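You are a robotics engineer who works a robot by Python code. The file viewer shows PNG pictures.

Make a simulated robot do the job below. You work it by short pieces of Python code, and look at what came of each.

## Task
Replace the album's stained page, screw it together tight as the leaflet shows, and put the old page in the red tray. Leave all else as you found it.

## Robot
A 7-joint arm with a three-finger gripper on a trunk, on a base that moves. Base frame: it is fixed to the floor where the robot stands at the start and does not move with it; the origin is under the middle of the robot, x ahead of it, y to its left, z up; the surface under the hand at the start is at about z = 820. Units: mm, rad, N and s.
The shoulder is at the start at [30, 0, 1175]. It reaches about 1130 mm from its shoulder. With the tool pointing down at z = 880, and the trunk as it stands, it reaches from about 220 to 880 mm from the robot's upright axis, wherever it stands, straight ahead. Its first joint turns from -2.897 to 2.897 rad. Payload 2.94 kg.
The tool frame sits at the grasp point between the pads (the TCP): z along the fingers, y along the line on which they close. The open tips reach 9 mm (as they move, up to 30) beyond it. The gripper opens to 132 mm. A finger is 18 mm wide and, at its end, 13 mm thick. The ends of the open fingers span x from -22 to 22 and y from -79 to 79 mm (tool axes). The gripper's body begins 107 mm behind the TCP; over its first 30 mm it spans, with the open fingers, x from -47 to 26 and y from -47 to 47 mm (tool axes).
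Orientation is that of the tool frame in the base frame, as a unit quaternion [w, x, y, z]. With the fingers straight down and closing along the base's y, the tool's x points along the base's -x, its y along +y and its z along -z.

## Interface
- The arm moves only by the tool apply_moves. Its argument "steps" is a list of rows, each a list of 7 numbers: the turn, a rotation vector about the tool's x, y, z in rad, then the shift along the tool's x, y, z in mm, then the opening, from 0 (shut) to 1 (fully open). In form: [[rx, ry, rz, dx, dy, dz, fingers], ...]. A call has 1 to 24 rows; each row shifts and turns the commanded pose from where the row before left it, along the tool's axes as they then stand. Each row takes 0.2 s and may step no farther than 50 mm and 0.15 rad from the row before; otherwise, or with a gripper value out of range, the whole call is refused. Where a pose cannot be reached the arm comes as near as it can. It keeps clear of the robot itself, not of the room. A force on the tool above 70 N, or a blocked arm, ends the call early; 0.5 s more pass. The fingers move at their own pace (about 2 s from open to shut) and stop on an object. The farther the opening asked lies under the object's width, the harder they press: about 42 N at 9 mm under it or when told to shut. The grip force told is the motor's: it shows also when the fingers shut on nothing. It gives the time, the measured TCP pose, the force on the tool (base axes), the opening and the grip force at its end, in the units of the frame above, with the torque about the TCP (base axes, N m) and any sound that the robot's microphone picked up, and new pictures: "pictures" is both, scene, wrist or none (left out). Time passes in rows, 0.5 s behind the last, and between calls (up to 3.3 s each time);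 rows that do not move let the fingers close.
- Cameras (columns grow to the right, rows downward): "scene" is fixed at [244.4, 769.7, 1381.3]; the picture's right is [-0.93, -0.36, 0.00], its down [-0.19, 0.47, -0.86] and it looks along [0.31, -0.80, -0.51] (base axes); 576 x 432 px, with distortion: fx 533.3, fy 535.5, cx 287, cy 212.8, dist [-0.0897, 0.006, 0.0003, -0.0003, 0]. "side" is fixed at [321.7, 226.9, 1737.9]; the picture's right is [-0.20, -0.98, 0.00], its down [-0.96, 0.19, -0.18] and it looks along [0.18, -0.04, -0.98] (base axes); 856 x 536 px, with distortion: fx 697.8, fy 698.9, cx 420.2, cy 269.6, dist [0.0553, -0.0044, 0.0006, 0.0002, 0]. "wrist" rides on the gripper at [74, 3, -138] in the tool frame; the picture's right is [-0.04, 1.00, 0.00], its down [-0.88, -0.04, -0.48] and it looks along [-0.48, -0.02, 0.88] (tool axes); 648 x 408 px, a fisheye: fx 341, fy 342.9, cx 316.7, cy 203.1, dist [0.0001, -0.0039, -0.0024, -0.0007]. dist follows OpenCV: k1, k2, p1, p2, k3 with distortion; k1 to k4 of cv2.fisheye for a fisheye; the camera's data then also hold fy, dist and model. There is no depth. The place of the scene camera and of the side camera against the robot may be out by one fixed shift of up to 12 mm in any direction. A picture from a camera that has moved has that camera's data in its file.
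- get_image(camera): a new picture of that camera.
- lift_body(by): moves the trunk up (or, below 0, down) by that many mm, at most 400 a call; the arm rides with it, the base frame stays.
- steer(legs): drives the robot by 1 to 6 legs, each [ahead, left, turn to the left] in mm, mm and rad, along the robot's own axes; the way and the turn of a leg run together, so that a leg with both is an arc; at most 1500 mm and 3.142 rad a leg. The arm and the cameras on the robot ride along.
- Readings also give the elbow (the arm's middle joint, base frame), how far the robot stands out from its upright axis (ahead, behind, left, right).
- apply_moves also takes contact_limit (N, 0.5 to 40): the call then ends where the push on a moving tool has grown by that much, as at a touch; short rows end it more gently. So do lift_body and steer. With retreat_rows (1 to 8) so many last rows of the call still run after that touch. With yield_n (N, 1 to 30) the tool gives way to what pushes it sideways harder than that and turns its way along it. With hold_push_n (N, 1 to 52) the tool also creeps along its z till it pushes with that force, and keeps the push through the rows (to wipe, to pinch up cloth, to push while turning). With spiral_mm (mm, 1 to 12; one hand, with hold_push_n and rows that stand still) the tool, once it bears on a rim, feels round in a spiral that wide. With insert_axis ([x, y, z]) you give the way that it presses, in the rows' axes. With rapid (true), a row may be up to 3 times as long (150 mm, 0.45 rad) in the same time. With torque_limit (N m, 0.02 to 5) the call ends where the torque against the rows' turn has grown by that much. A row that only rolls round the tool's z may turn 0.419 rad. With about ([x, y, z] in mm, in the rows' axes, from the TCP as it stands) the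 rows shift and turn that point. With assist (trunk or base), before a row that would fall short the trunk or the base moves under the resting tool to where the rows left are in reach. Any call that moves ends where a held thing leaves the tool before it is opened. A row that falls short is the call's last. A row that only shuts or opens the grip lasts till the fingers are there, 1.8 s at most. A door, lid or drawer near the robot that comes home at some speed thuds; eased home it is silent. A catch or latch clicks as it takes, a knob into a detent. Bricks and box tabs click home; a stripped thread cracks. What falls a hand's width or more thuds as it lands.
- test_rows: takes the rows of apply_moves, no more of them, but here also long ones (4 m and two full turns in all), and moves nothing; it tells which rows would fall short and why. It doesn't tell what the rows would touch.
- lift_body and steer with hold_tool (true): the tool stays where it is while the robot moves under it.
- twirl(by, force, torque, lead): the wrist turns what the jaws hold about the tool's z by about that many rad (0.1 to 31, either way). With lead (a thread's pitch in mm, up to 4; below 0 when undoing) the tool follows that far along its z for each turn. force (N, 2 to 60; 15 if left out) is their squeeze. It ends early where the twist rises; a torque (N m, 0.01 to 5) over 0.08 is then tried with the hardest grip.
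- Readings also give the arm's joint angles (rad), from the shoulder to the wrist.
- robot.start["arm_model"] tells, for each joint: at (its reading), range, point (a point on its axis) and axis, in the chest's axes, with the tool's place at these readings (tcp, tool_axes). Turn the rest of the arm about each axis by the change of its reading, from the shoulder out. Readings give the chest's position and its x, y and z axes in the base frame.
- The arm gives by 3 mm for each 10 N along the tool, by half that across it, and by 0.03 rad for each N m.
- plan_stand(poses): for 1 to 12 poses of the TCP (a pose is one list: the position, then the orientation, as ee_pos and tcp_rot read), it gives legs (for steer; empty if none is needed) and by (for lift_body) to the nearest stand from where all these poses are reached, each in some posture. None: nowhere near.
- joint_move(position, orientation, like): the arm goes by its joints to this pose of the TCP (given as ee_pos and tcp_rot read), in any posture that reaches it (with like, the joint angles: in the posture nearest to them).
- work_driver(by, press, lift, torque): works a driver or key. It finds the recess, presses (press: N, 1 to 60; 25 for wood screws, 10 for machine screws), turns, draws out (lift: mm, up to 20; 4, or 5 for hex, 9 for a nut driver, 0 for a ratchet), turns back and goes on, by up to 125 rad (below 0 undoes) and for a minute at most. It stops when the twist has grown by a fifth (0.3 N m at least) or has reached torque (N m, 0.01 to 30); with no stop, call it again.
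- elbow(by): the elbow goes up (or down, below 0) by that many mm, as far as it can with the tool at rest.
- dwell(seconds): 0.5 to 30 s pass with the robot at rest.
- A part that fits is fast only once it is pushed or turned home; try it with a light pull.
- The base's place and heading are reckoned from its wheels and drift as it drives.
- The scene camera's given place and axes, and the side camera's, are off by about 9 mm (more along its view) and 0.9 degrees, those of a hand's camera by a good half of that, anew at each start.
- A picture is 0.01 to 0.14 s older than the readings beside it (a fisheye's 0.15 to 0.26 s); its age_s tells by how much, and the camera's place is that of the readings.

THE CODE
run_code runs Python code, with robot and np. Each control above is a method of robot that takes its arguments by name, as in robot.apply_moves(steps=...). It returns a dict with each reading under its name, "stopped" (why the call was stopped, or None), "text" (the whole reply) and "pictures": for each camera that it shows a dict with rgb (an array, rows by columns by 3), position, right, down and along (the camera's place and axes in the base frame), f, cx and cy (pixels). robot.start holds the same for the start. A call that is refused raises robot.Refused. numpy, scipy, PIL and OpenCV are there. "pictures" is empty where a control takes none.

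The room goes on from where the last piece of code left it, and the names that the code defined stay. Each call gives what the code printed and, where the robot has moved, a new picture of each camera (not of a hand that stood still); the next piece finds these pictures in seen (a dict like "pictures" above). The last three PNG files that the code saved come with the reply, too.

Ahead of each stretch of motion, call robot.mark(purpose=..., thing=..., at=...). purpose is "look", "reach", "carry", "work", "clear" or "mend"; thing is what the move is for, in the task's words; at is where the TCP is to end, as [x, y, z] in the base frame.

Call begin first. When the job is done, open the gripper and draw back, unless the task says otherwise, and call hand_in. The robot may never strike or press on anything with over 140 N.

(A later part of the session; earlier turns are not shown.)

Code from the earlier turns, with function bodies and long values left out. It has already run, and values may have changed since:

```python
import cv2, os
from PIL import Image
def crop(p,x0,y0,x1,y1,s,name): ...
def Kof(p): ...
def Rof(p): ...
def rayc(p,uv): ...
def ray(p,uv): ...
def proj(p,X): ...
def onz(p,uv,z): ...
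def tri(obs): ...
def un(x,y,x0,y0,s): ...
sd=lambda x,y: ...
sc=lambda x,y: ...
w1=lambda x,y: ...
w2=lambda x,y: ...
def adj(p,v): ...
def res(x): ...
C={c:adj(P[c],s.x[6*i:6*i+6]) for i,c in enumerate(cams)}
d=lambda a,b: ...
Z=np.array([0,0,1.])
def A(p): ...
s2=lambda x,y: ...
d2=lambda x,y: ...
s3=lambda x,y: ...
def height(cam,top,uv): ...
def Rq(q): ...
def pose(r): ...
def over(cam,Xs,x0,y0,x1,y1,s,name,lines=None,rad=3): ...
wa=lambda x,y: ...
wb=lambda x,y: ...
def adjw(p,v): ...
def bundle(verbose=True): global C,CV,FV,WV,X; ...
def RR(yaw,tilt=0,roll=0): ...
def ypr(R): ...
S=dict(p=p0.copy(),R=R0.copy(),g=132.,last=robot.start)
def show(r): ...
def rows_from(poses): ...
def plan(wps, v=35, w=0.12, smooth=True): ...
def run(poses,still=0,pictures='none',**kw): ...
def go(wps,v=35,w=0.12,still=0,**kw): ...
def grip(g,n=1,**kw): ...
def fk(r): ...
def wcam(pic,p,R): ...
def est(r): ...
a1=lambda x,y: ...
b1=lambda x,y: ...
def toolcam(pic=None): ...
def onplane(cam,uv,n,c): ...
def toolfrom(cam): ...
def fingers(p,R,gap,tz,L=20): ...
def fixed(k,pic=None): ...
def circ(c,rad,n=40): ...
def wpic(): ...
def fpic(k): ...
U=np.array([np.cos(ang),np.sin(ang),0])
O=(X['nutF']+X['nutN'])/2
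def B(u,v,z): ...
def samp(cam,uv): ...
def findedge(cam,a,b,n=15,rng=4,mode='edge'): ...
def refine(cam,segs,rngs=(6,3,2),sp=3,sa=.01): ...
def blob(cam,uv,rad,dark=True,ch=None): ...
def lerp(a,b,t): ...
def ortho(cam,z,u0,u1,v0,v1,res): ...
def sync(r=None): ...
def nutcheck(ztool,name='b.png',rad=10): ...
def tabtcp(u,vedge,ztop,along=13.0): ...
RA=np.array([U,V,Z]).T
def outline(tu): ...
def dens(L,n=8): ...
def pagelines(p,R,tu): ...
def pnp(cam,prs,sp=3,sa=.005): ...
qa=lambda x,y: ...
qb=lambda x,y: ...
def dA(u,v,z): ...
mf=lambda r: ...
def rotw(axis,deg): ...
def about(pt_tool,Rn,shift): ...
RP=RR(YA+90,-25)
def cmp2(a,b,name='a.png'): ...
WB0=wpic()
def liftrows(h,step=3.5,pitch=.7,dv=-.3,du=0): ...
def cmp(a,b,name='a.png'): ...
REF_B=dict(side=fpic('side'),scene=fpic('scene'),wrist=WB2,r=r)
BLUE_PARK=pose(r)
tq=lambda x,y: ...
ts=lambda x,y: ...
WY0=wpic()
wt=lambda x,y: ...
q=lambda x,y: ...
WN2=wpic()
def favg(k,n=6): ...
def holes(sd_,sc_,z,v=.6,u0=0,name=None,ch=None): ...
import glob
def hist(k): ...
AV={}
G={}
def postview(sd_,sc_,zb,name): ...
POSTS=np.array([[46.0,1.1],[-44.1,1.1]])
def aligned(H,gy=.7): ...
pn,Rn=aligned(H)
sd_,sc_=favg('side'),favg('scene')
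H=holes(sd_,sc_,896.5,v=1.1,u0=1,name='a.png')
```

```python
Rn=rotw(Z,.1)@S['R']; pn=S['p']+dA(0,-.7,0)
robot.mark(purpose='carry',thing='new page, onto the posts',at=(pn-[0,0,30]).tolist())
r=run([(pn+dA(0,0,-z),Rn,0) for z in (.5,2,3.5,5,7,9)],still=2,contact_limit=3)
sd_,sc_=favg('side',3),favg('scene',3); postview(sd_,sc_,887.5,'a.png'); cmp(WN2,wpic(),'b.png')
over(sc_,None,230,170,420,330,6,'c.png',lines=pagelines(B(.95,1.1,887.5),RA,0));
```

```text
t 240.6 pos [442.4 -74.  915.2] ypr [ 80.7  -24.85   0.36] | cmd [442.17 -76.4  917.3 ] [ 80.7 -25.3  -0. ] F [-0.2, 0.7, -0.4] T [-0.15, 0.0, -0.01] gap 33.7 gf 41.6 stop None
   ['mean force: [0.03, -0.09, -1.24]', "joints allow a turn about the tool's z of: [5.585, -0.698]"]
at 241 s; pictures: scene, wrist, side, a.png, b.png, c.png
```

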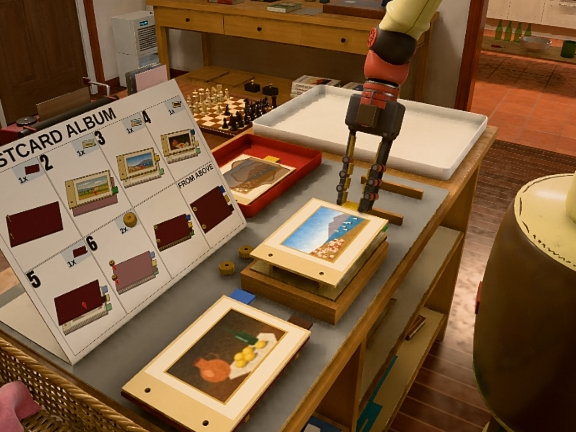

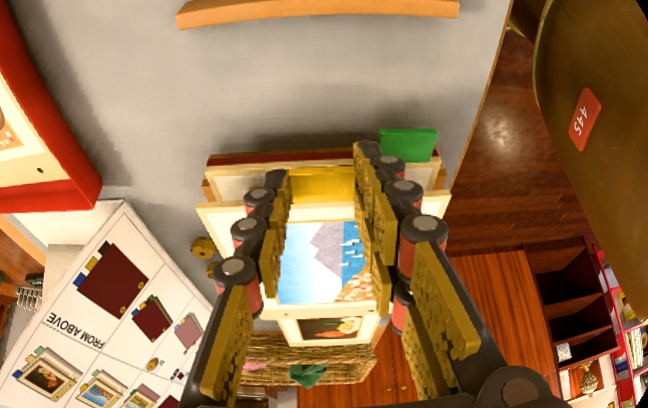

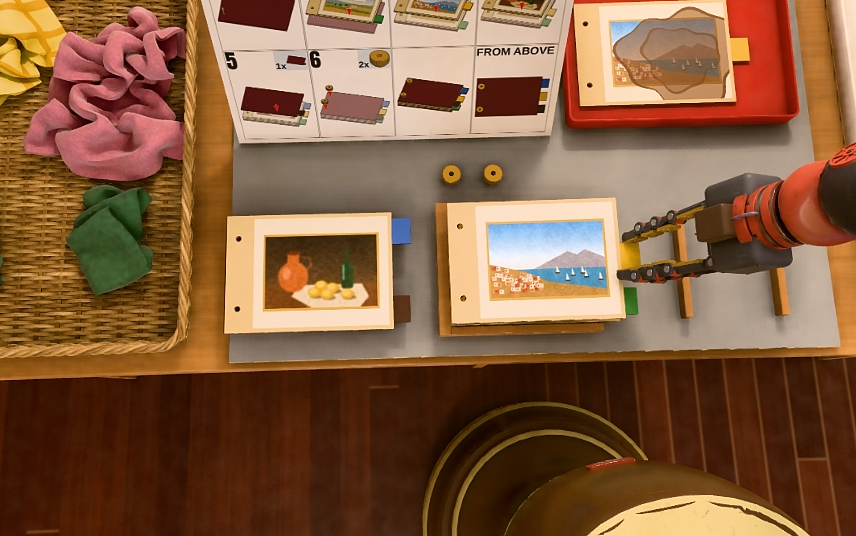

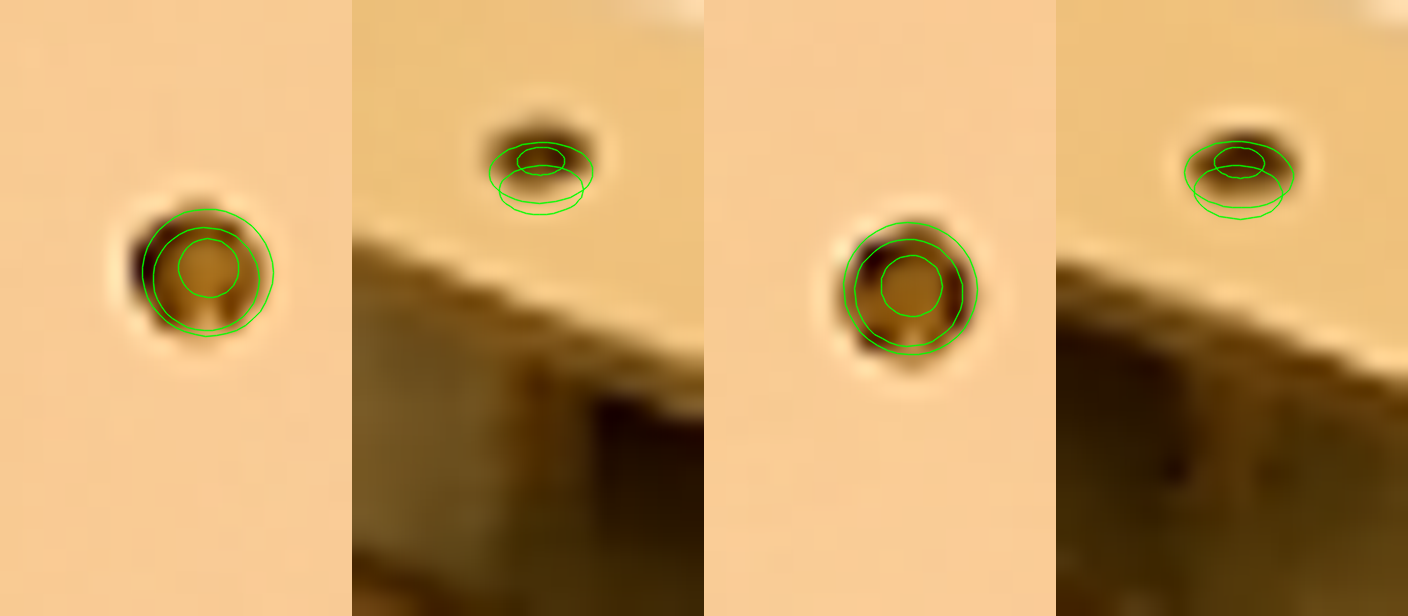

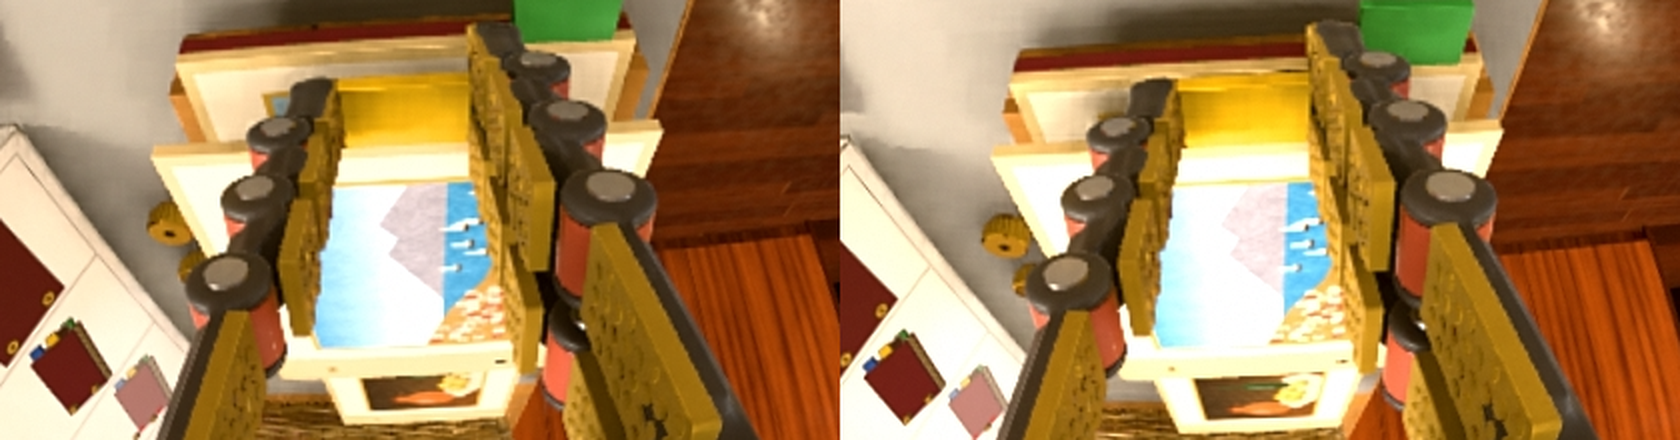

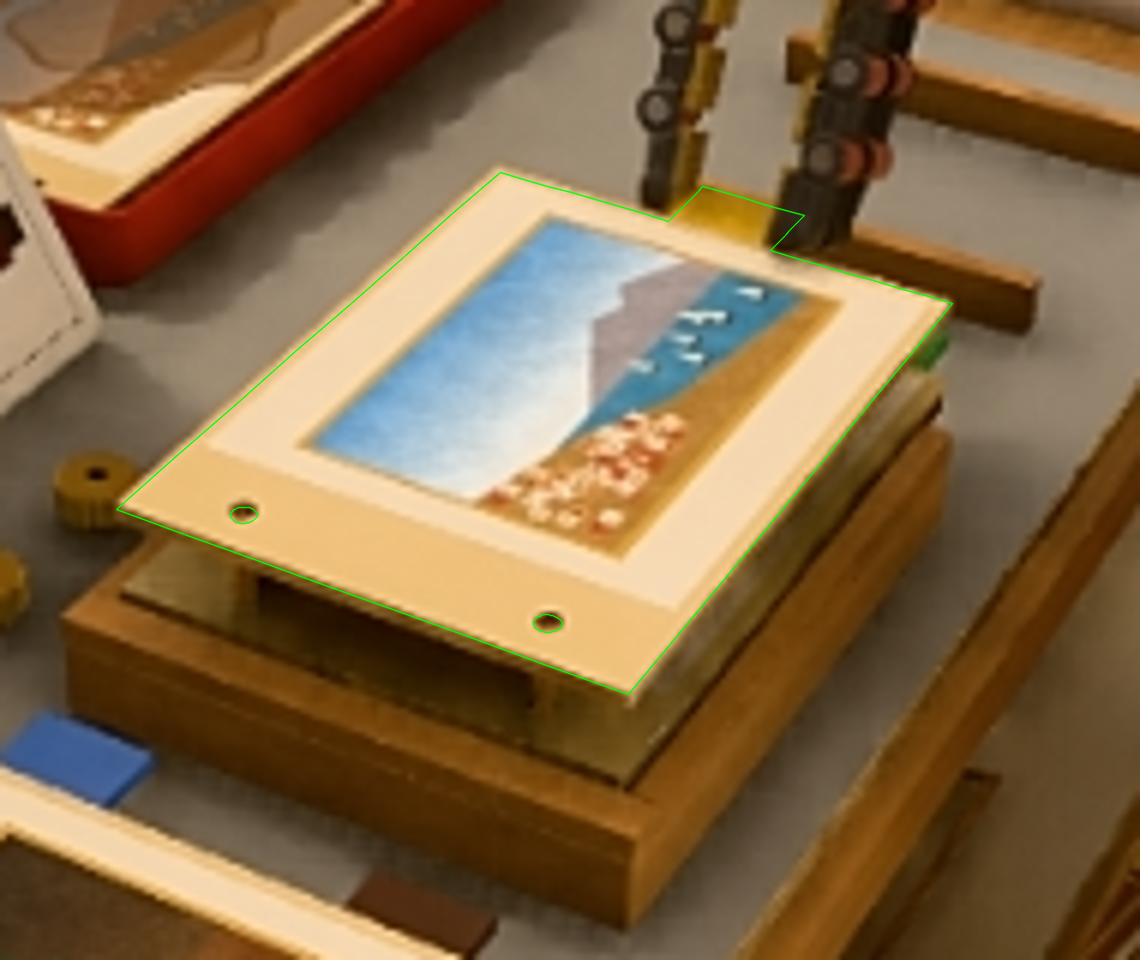

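```python
Rn=rotw(Z,-.1)@S['R']; pn=S['p']+dA(-.4,-.2,0)
r=run([(pn+dA(0,0,-z),Rn,0) for z in (3,7,11,15,18,20,21.5,23,24.3,25.5)],contact_limit=3)
sd_,sc_=favg('side',3),favg('scene',3); postview(sd_,sc_,866.7,'a.png'); cmp(WY0,wpic(),'b.png')
over(sc_,None,230,170,420,330,6,'c.png',lines=pagelines(B(.95,1.1,866.7),RA,0));
```

```text
t 242.9 pos [441.1 -77.9 893.2] ypr [ 80.62 -25.02   0.33] | cmd [441.1 -77.9 893.2] [ 80.62 -25.02   0.33] F [1.0, 1.8, -0.5] T [0.03, 0.06, -0.02] gap 33.7 gf 41.5 stop stopped in row 9: the force on the tool changed by as much as was asked; the commanded pose now lies on the row's line, as far along as the tool got
   ["joints allow a turn about the tool's z of: [5.585, -0.698]", "stopped in row 9: the force on the tool changed by as much as was asked; the commanded pose now lies on the row's line, as far along as the tool got"]
at 243 s; pictures: scene, wrist, side, a.png, b.png, c.png
```

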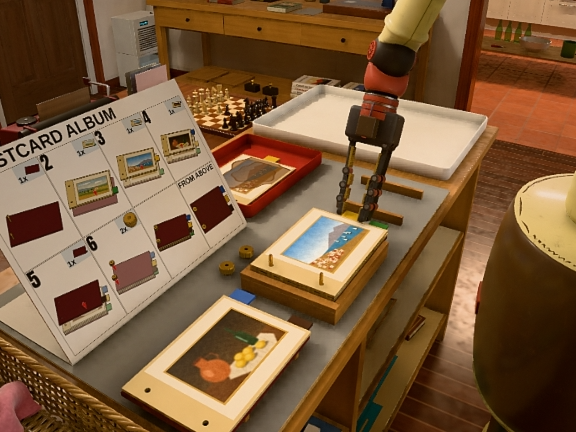

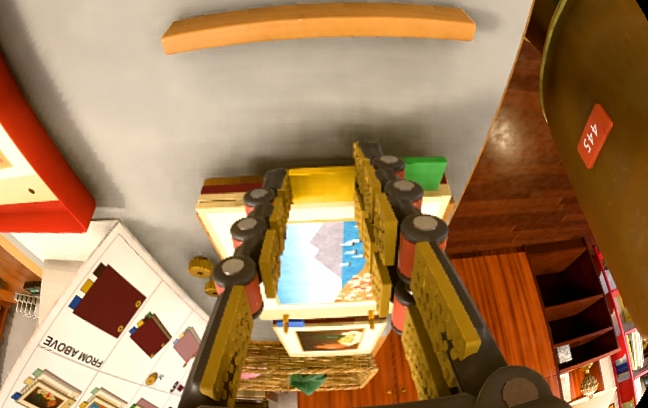

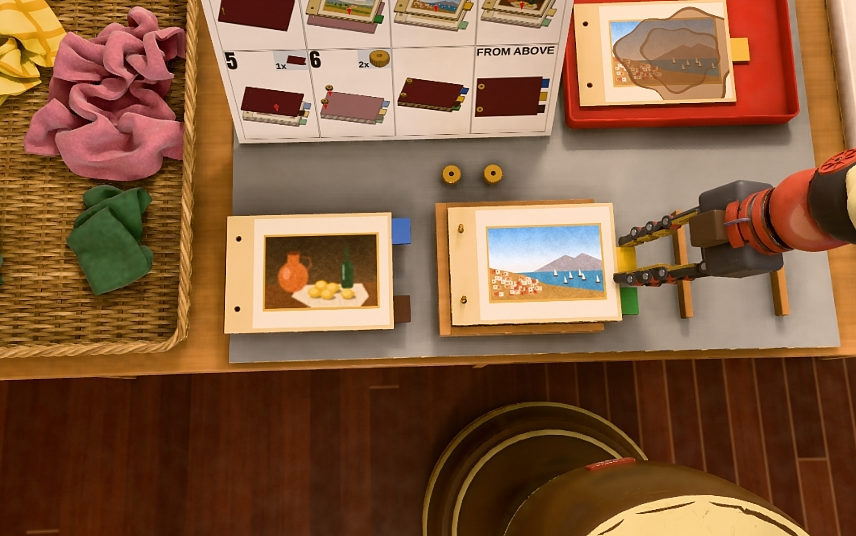

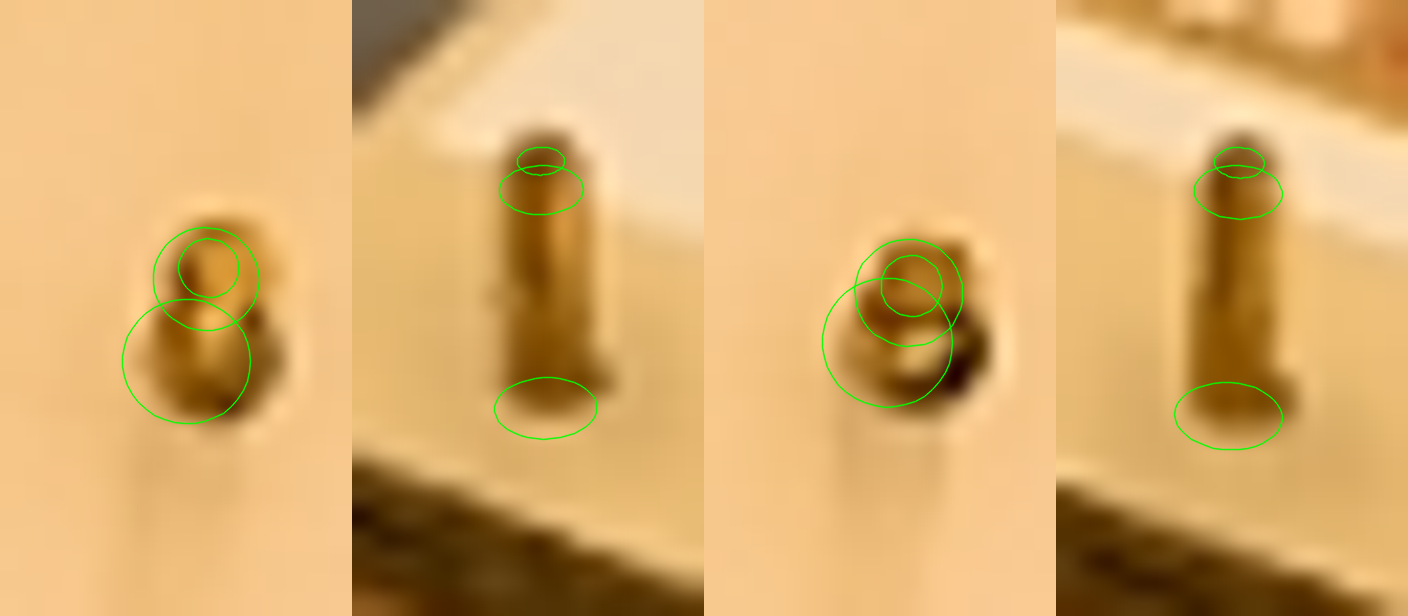

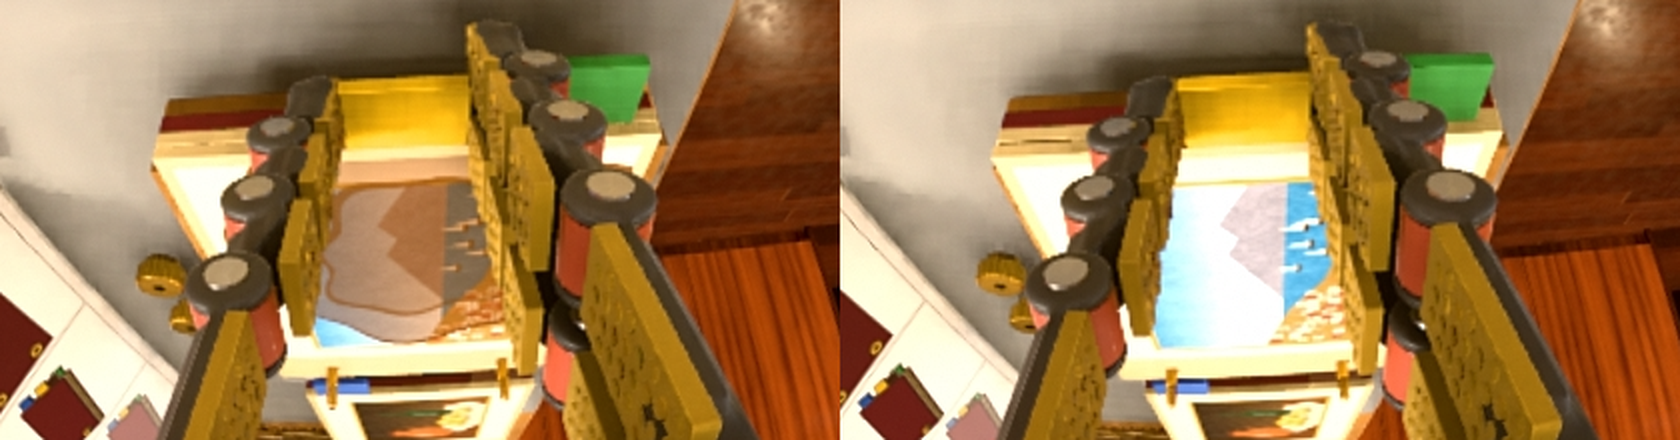

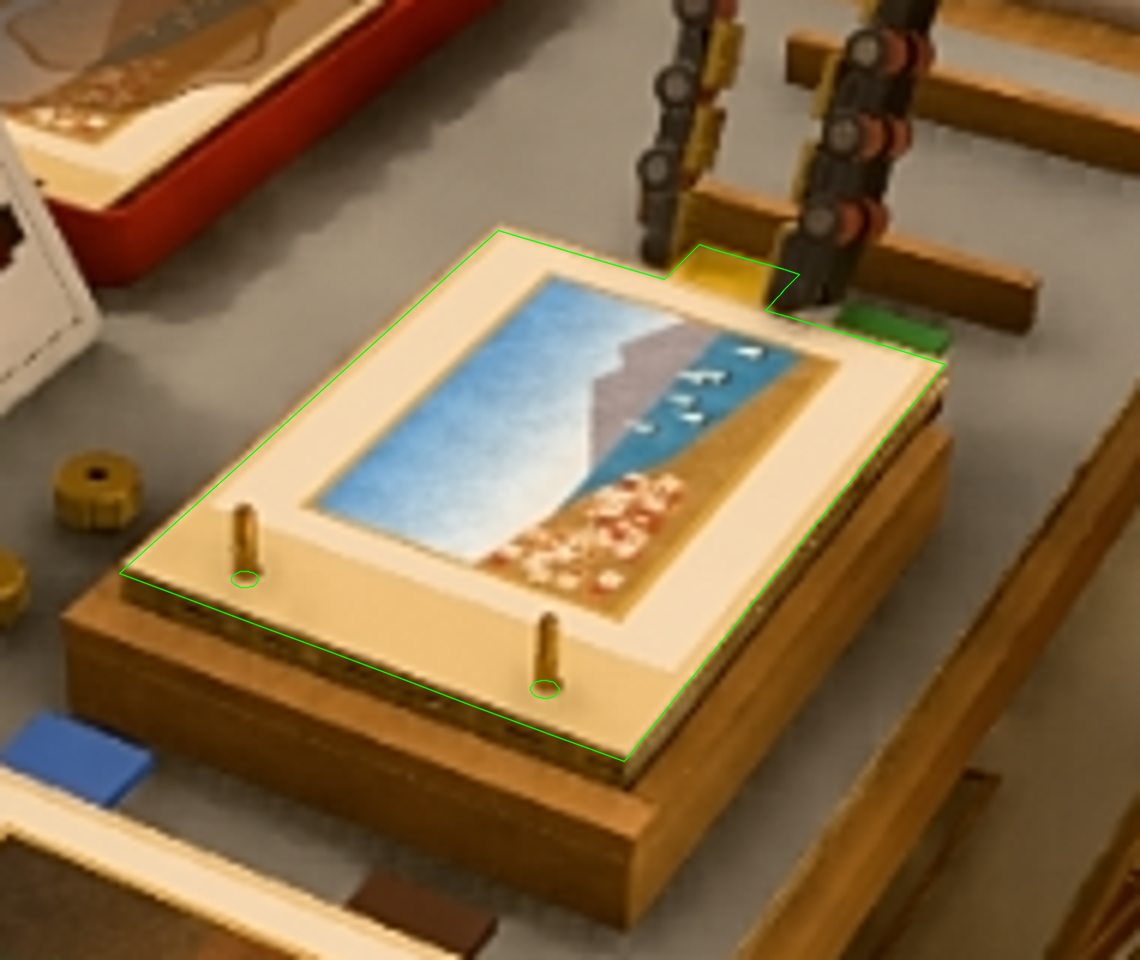

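```python
S['g']=0; b0=S['p'].copy(); GB2=BLUE_PARK[0]-[0,0,.7]
wps=[(b0+dA(0,0,20),None,37.5,11),(b0+dA(3,10,52),None,40,30),(GB2+dA(-5,-25,68),RP,40),(GB2+[0,0,45],RP,40,25),(GB2+[0,0,14.5],RP,40,13)]
t=robot.test_rows(steps=rows_from(plan(wps)))['text']; print(t); assert 'every row' in t
robot.mark(purpose='clear',thing='new page',at=(b0+dA(3,10,52)).tolist())
grip(37.5)
robot.mark(purpose='reach',thing='blue-tab page, by its tab',at=GB2.tolist())
r=go(wps); print(A(np.array(r['ee_pos'])))
WB3=wpic(); pe,Re=pose(r)
sd_,sc_=favg('side'),favg('scene'); postview(sd_,sc_,866.7,'b.png'); G1=(sd_,sc_)
Hb=holes(sd_,sc_,856.3,v=283,u0=1)
c=adjw(wcam(WB3,pe+dA(1,-3.5,-2),Re),WV)
over(c,None,230,30,560,330,4,'a.png',lines=pagelines(B(1,283,856.3),RA,50));
```

```text
every row is in reach
t 243.9 pos [440.8 -78.4 893.2] ypr [ 80.66 -25.01   0.17] | cmd [441.1 -77.9 893.2] [ 80.62 -25.02   0.33] F [0.2, 0.1, 0.0] T [-0.01, -0.01, -0.01] gap 37.1 gf 0.0 stop None
   ['mean force: [-0.12, 0.32, 0.1]', "joints allow a turn about the tool's z of: [5.585, -0.698]"]
t 248.0 pos [538.5 193.8 897.1] ypr [ 80.15 -24.92  -0.18] | cmd [536.8 192.4 898.2] [ 80.42 -25.     0.  ] F [-0.4, 0.4, 0.4] T [-0.02, -0.01, -0.02] gap 39.9 gf 0.2 stop None
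   ["joints allow a turn about the tool's z of: [5.236, -1.222]"]
[ 49.36  65.19 897.1 ]
hole [ 45.28 283.61 857.53] [array([-0.1, -0.2]), array([0.2, 0.1])]
hole [-45.01 283.67 857.1 ] [array([-0.1, -0.1]), array([0.2, 0. ])]
at 248 s; pictures: scene, wrist, side, b.png, a.png
```

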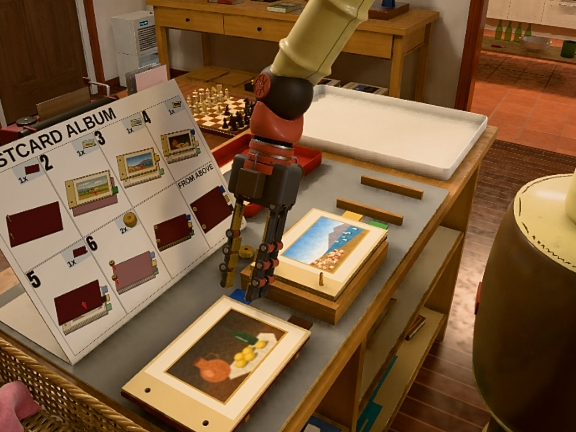

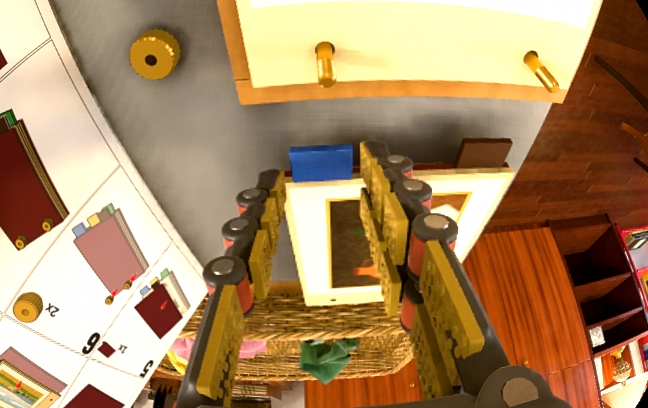

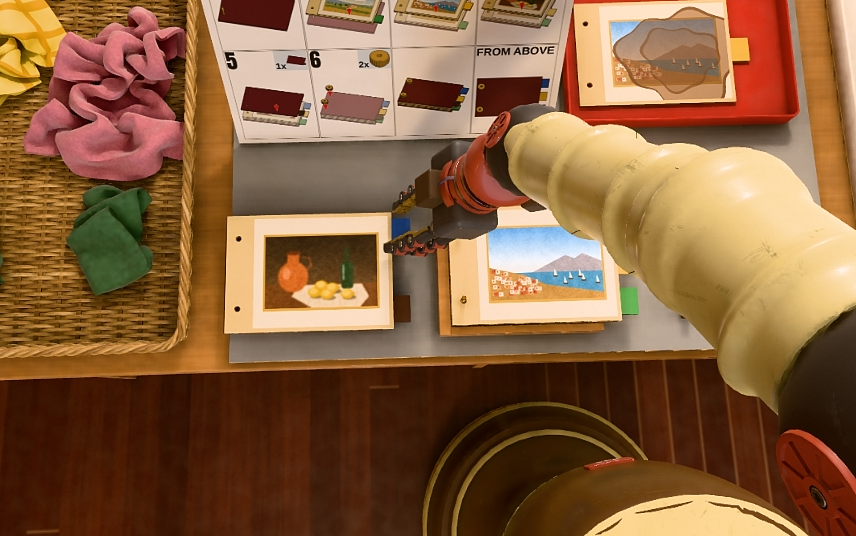

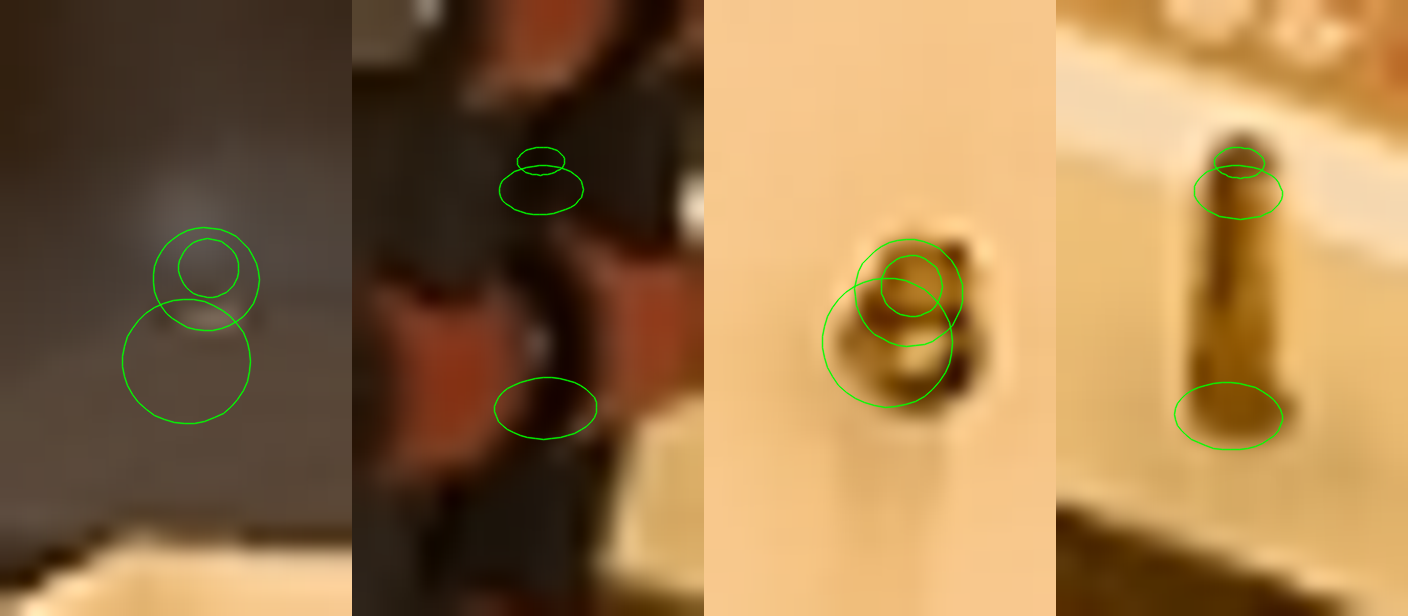

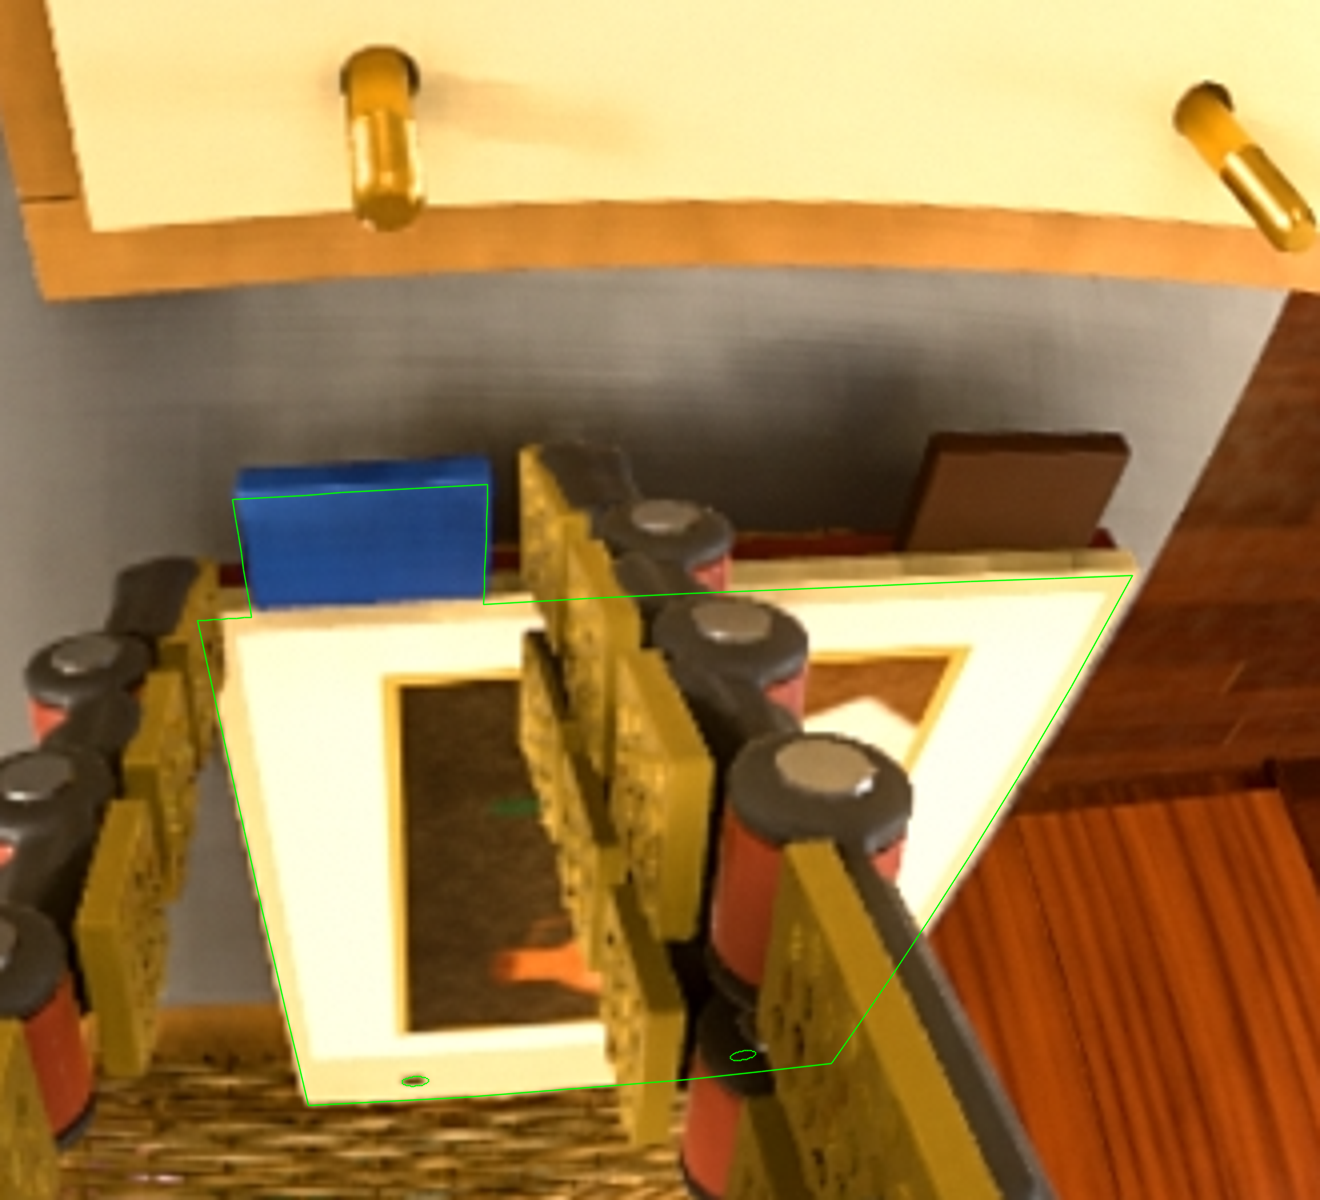

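```python
b0=S['p'].copy(); Rn=S['R']; e0=np.array(r['ee_pos']); dz=-15
r=run([(b0+dA(.1,-.8,z),Rn,40) for z in (-3,-7.5,-11.5,dz+1.3,dz)],still=2,contact_limit=3)
print(A(np.array(r['ee_pos']))-A(e0))
WB4=wpic(); cmp2(WB0,WB4); cmp(WB0,WB4,'b.png')
```

```text
t 249.6 pos [537.7 193.3 882.3] ypr [ 80.17 -24.99  -0.27] | cmd [536.77 191.59 883.2 ] [ 80.42 -25.     0.  ] F [-0.7, 0.2, 0.9] T [0.03, 0.01, 0.0] gap 39.9 gf 0.4 stop None
   ['mean force: [-0.44, 0.23, 1.02]', "joints allow a turn about the tool's z of: [5.236, -1.222]"]
[ -0.71  -0.63 -14.8 ]
at 250 s; pictures: scene, wrist, side, a.png, b.png
```

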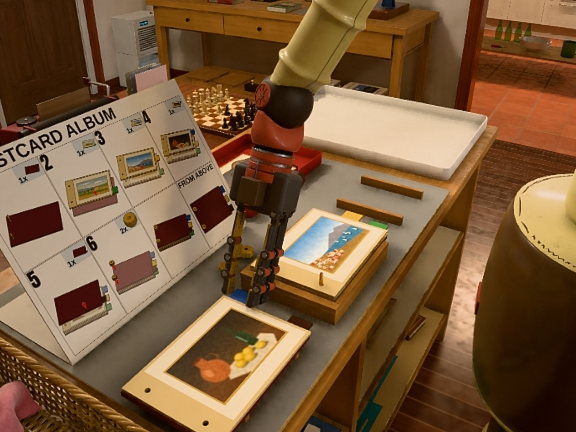

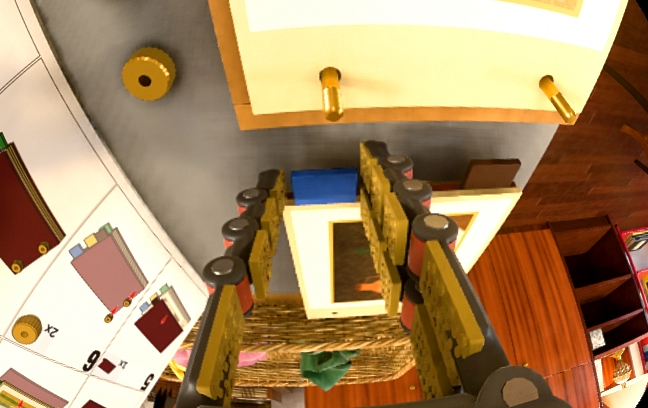

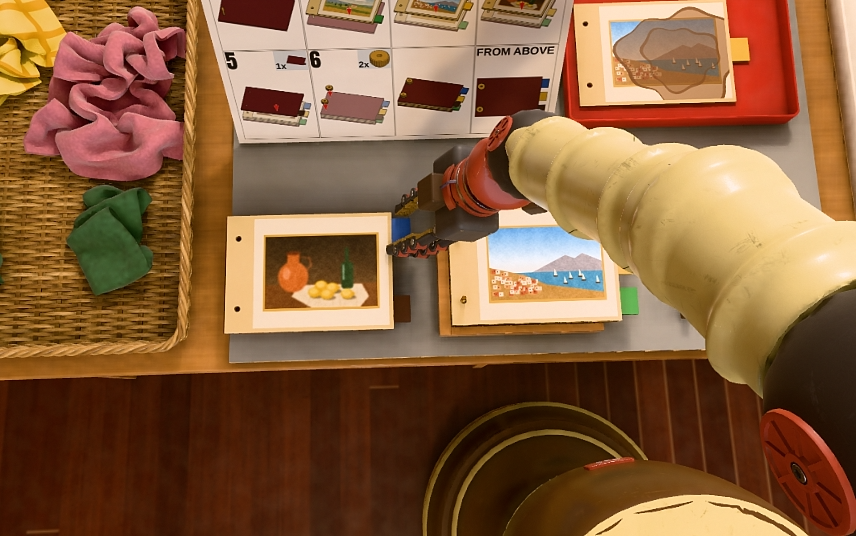

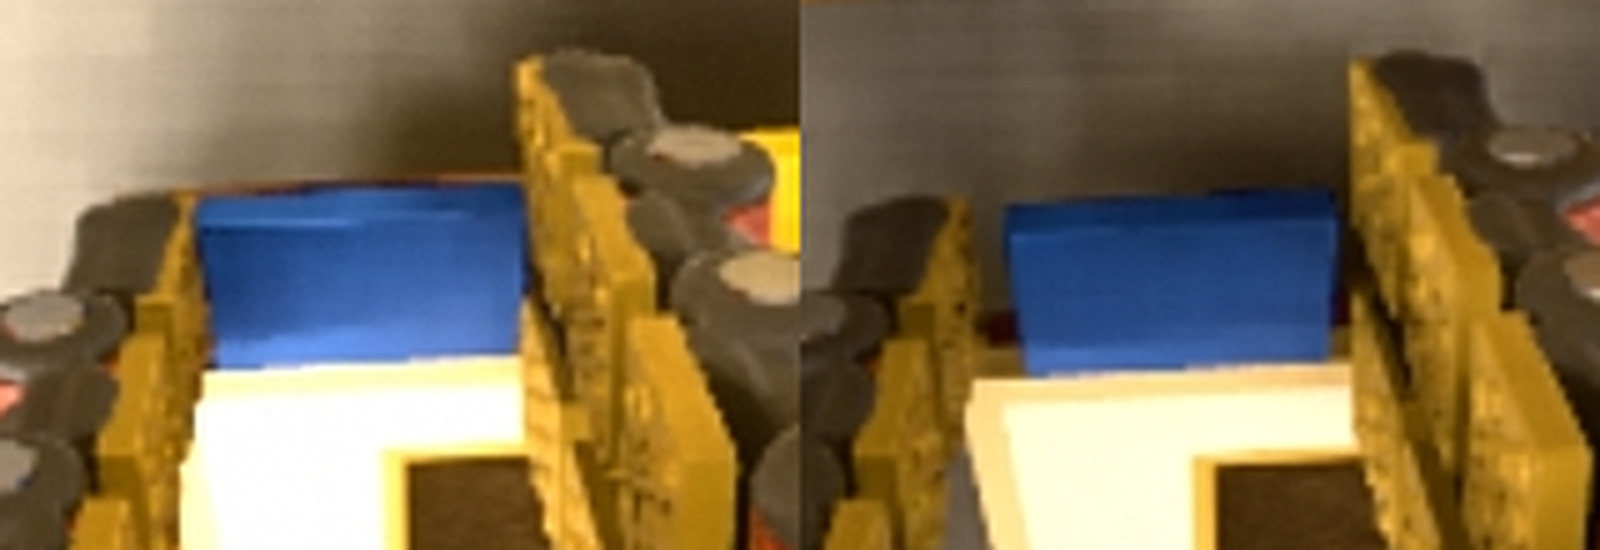

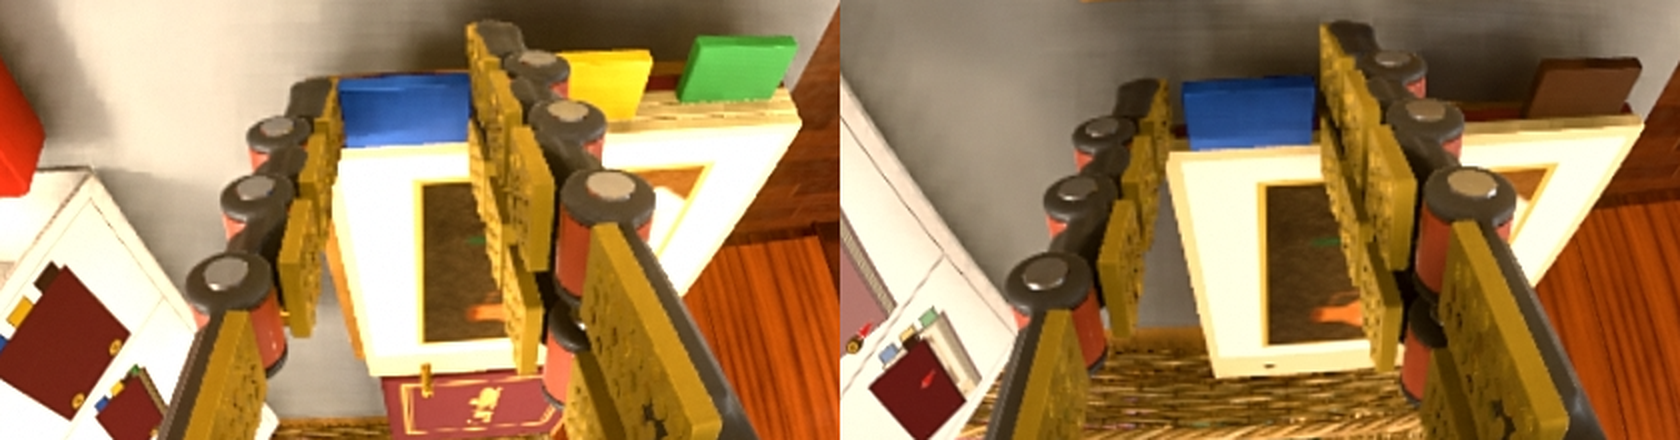

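```python
POSTS=np.array([[46.0,.5],[-44.1,.6]])
r=run([(S['p']+dA(-.8,.3,.7),S['R'],0)],still=3)
WB5=wpic()
assert 32<r['finger_gap']<35
b0=S['p'].copy(); Rn=rotw(U,.3)@S['R']
tgt=b0+dA(.8,-283.1,901-857.3)
wps=[(b0+dA(0,0,14),Rn,0,7),(b0+dA(0,-8,52),None,0,16),(b0+dA(0,-50,66),None,0,26),(tgt+dA(0,30,14),None,0,30),(tgt,None,0,14)]
t=robot.test_rows(steps=rows_from(plan(wps)))['text']; print(t,len(plan(wps))); assert 'every row' in t
robot.mark(purpose='carry',thing='blue-tab page, onto the posts',at=(tgt-[0,0,29]).tolist())
r=go(wps); print(A(np.array(r['ee_pos'])),A(np.array(REF_B['r']['ee_pos'])))
WB6=wpic(); cmp(WB5,WB6,'b.png')
sd_,sc_=favg('side'),favg('scene'); H=holes(sd_,sc_,901,v=.6,u0=1,name='a.png')
over(sc_,None,230,170,420,330,6,'c.png',lines=pagelines(B(*H.mean(0)),RA,50));
```

```text
t 251.2 pos [539.  193.2 883.7] ypr [ 80.39 -24.86  -0.46] | cmd [536.03 192.02 883.9 ] [ 80.42 -25.     0.  ] F [0.6, 0.6, 1.0] T [-0.08, -0.03, 0.03] gap 34.2 gf 41.6 stop None
   ['mean force: [-0.21, -0.03, 0.19]', "joints allow a turn about the tool's z of: [5.236, -1.222]"]
every row is in reach 17
t 255.7 pos [489.5 -85.6 928.5] ypr [ 80.36 -25.08   0.02] | cmd [489.7  -87.26 927.6 ] [ 80.42 -25.3    0.  ] F [0.4, -0.1, -1.5] T [-0.14, -0.04, 0.03] gap 34.2 gf 41.7 stop None
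   ["joints allow a turn about the tool's z of: [5.411, -0.698]"]
[  47.55 -218.47  928.5 ] [  48.91 -216.92  930.  ]
hole [ 44.37  -0.47 902.46] [array([-0.1, -0.2]), array([0.2, 0. ])]
hole [-45.86  -0.54 901.6 ] [array([-0., -0.]), array([0., 0.])]
at 256 s; pictures: scene, wrist, side, b.png, a.png, c.png
```

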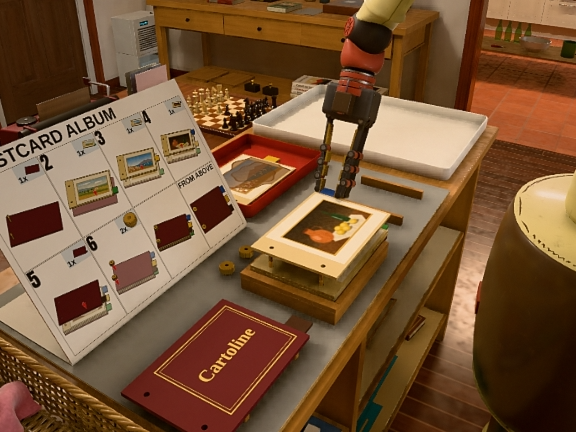

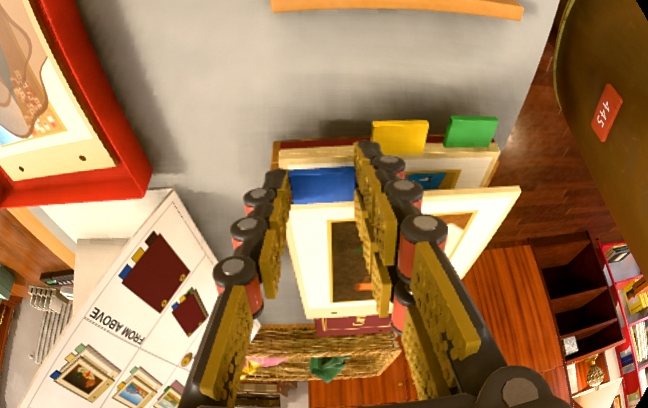

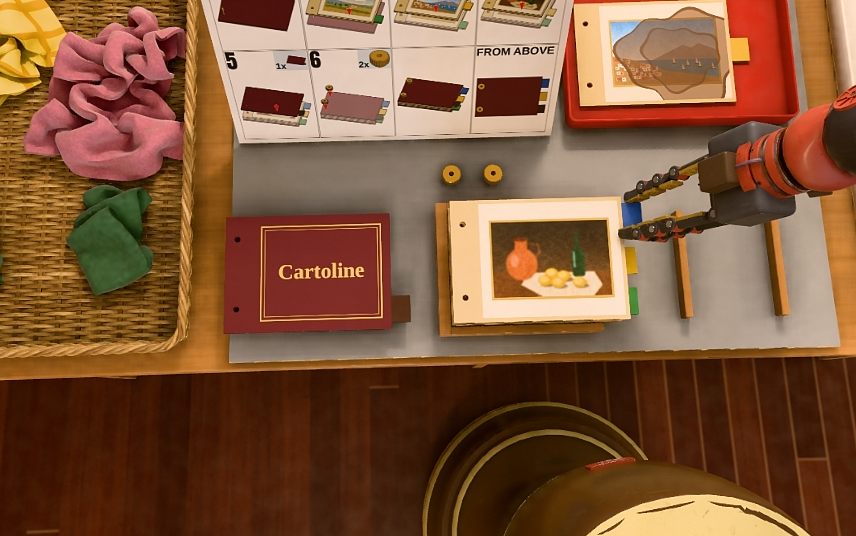

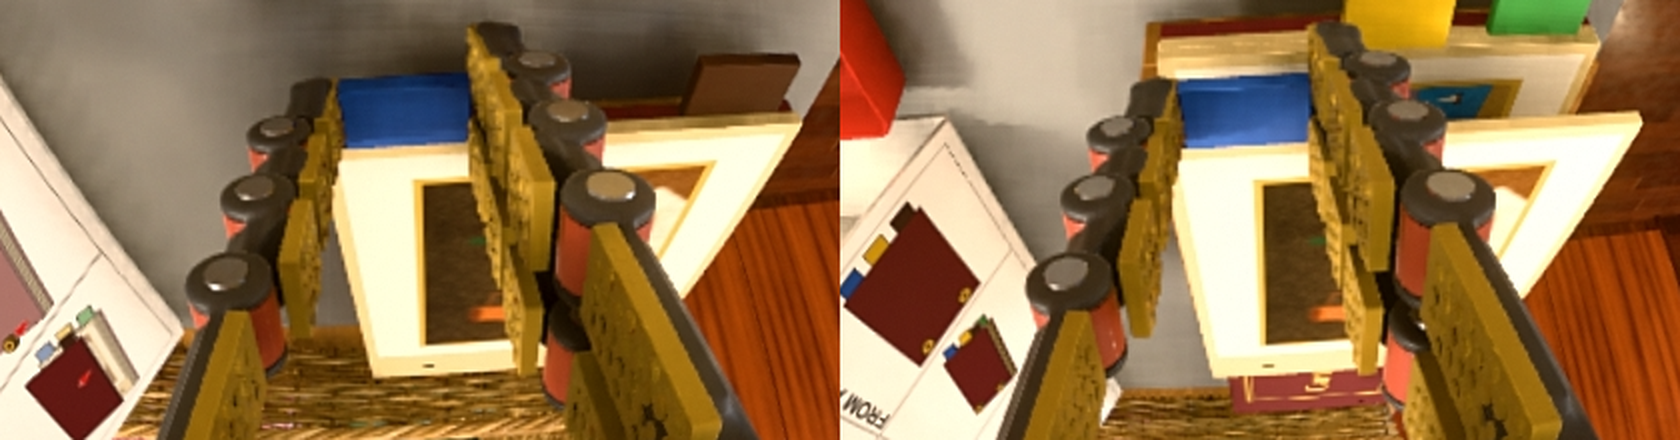

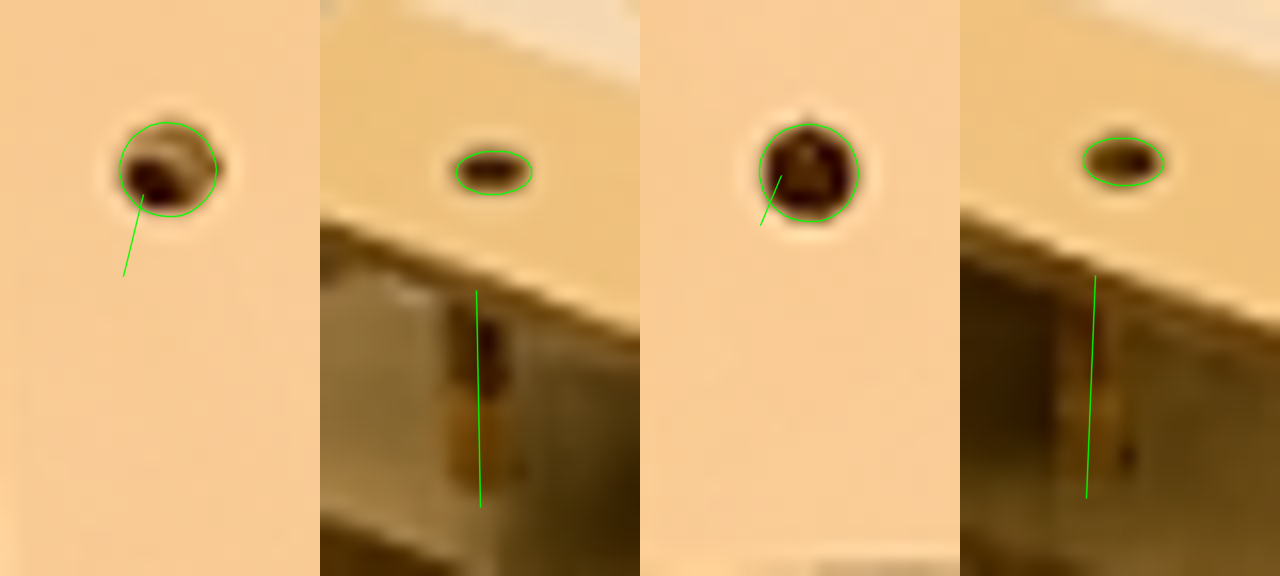

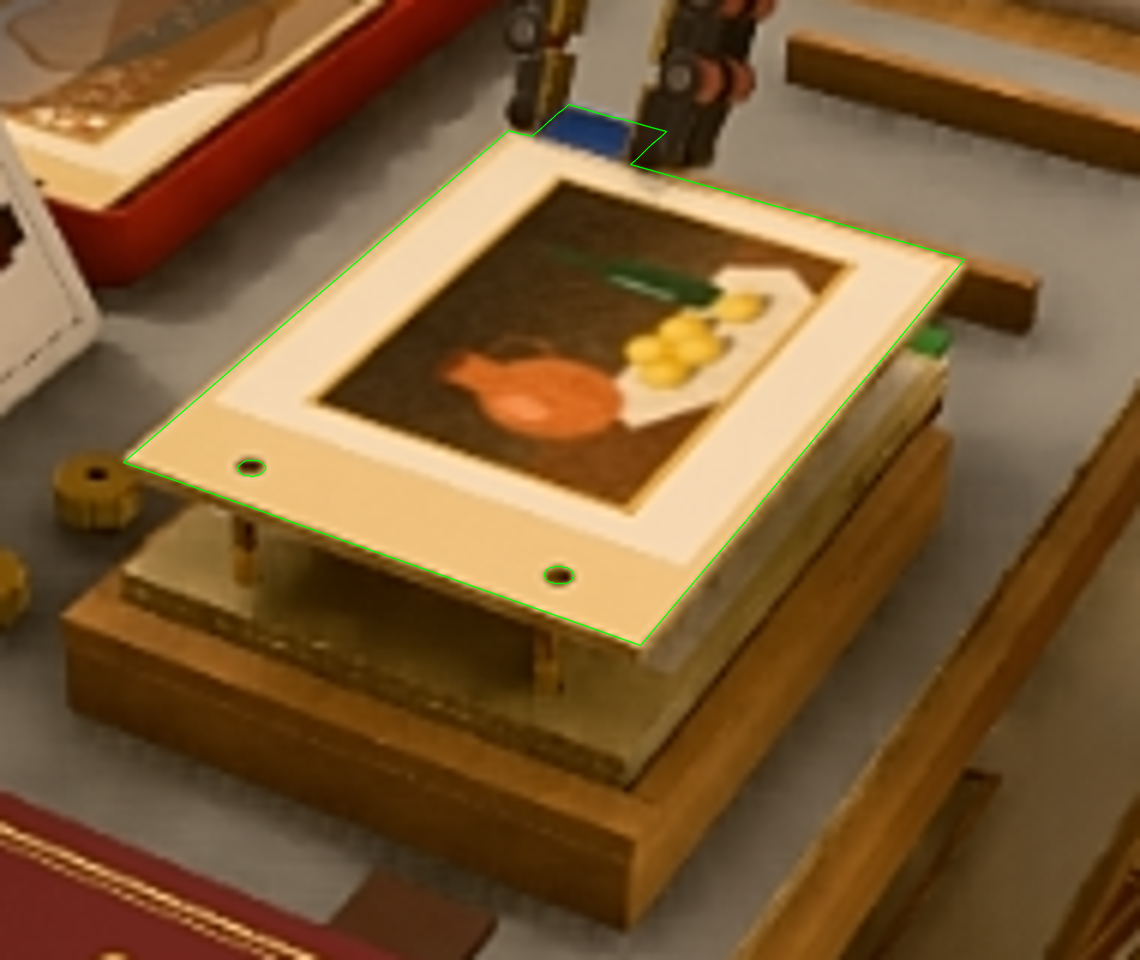

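```python
pn,Rn=aligned(H,gy=0)
r=run([(pn+dA(0,0,-2),Rn,0),(pn+dA(0,0,-4.3),Rn,0),(pn+dA(0,0,-5.3),Rn,0)])
sd_,sc_=favg('side'),favg('scene'); H=holes(sd_,sc_,896.5,v=.6,u0=1,name='a.png')
err=np.abs(H[:,:2]-POSTS).max(); print(err)
if err<1.0:
    t=POSTS.mean(0)-H[:,:2].mean(0); pn=S['p']+dA(t[0]*.8,t[1]*.8,0)
    r=run([(pn+dA(0,0,-z),Rn,0) for z in (.7,2.2,3.7,5.2,7.2,9.5)],still=2,contact_limit=3)
    sd_,sc_=favg('side',3),favg('scene',3); postview(sd_,sc_,887.5,'a.png'); cmp(WB6,wpic(),'b.png')
```

```text
shift [1.69 1.06] yaw -0.0
t 256.8 pos [491.8 -83.7 922.2] ypr [ 80.27 -25.09  -0.  ] | cmd [491.55 -86.5  922.3 ] [ 80.42 -25.3    0.  ] F [0.5, 0.5, -1.6] T [-0.1, -0.01, -0.02] gap 34.2 gf 41.3 stop None
   ["joints allow a turn about the tool's z of: [5.411, -0.698]"]
hole [ 46.41   1.71 897.59] [array([-0. , -0.1]), array([0., 0.])]
hole [-43.9    1.94 896.84] [array([-0., -0.]), array([0., 0.])]
1.344015794626067
at 257 s; pictures: scene, wrist, side, a.png
```

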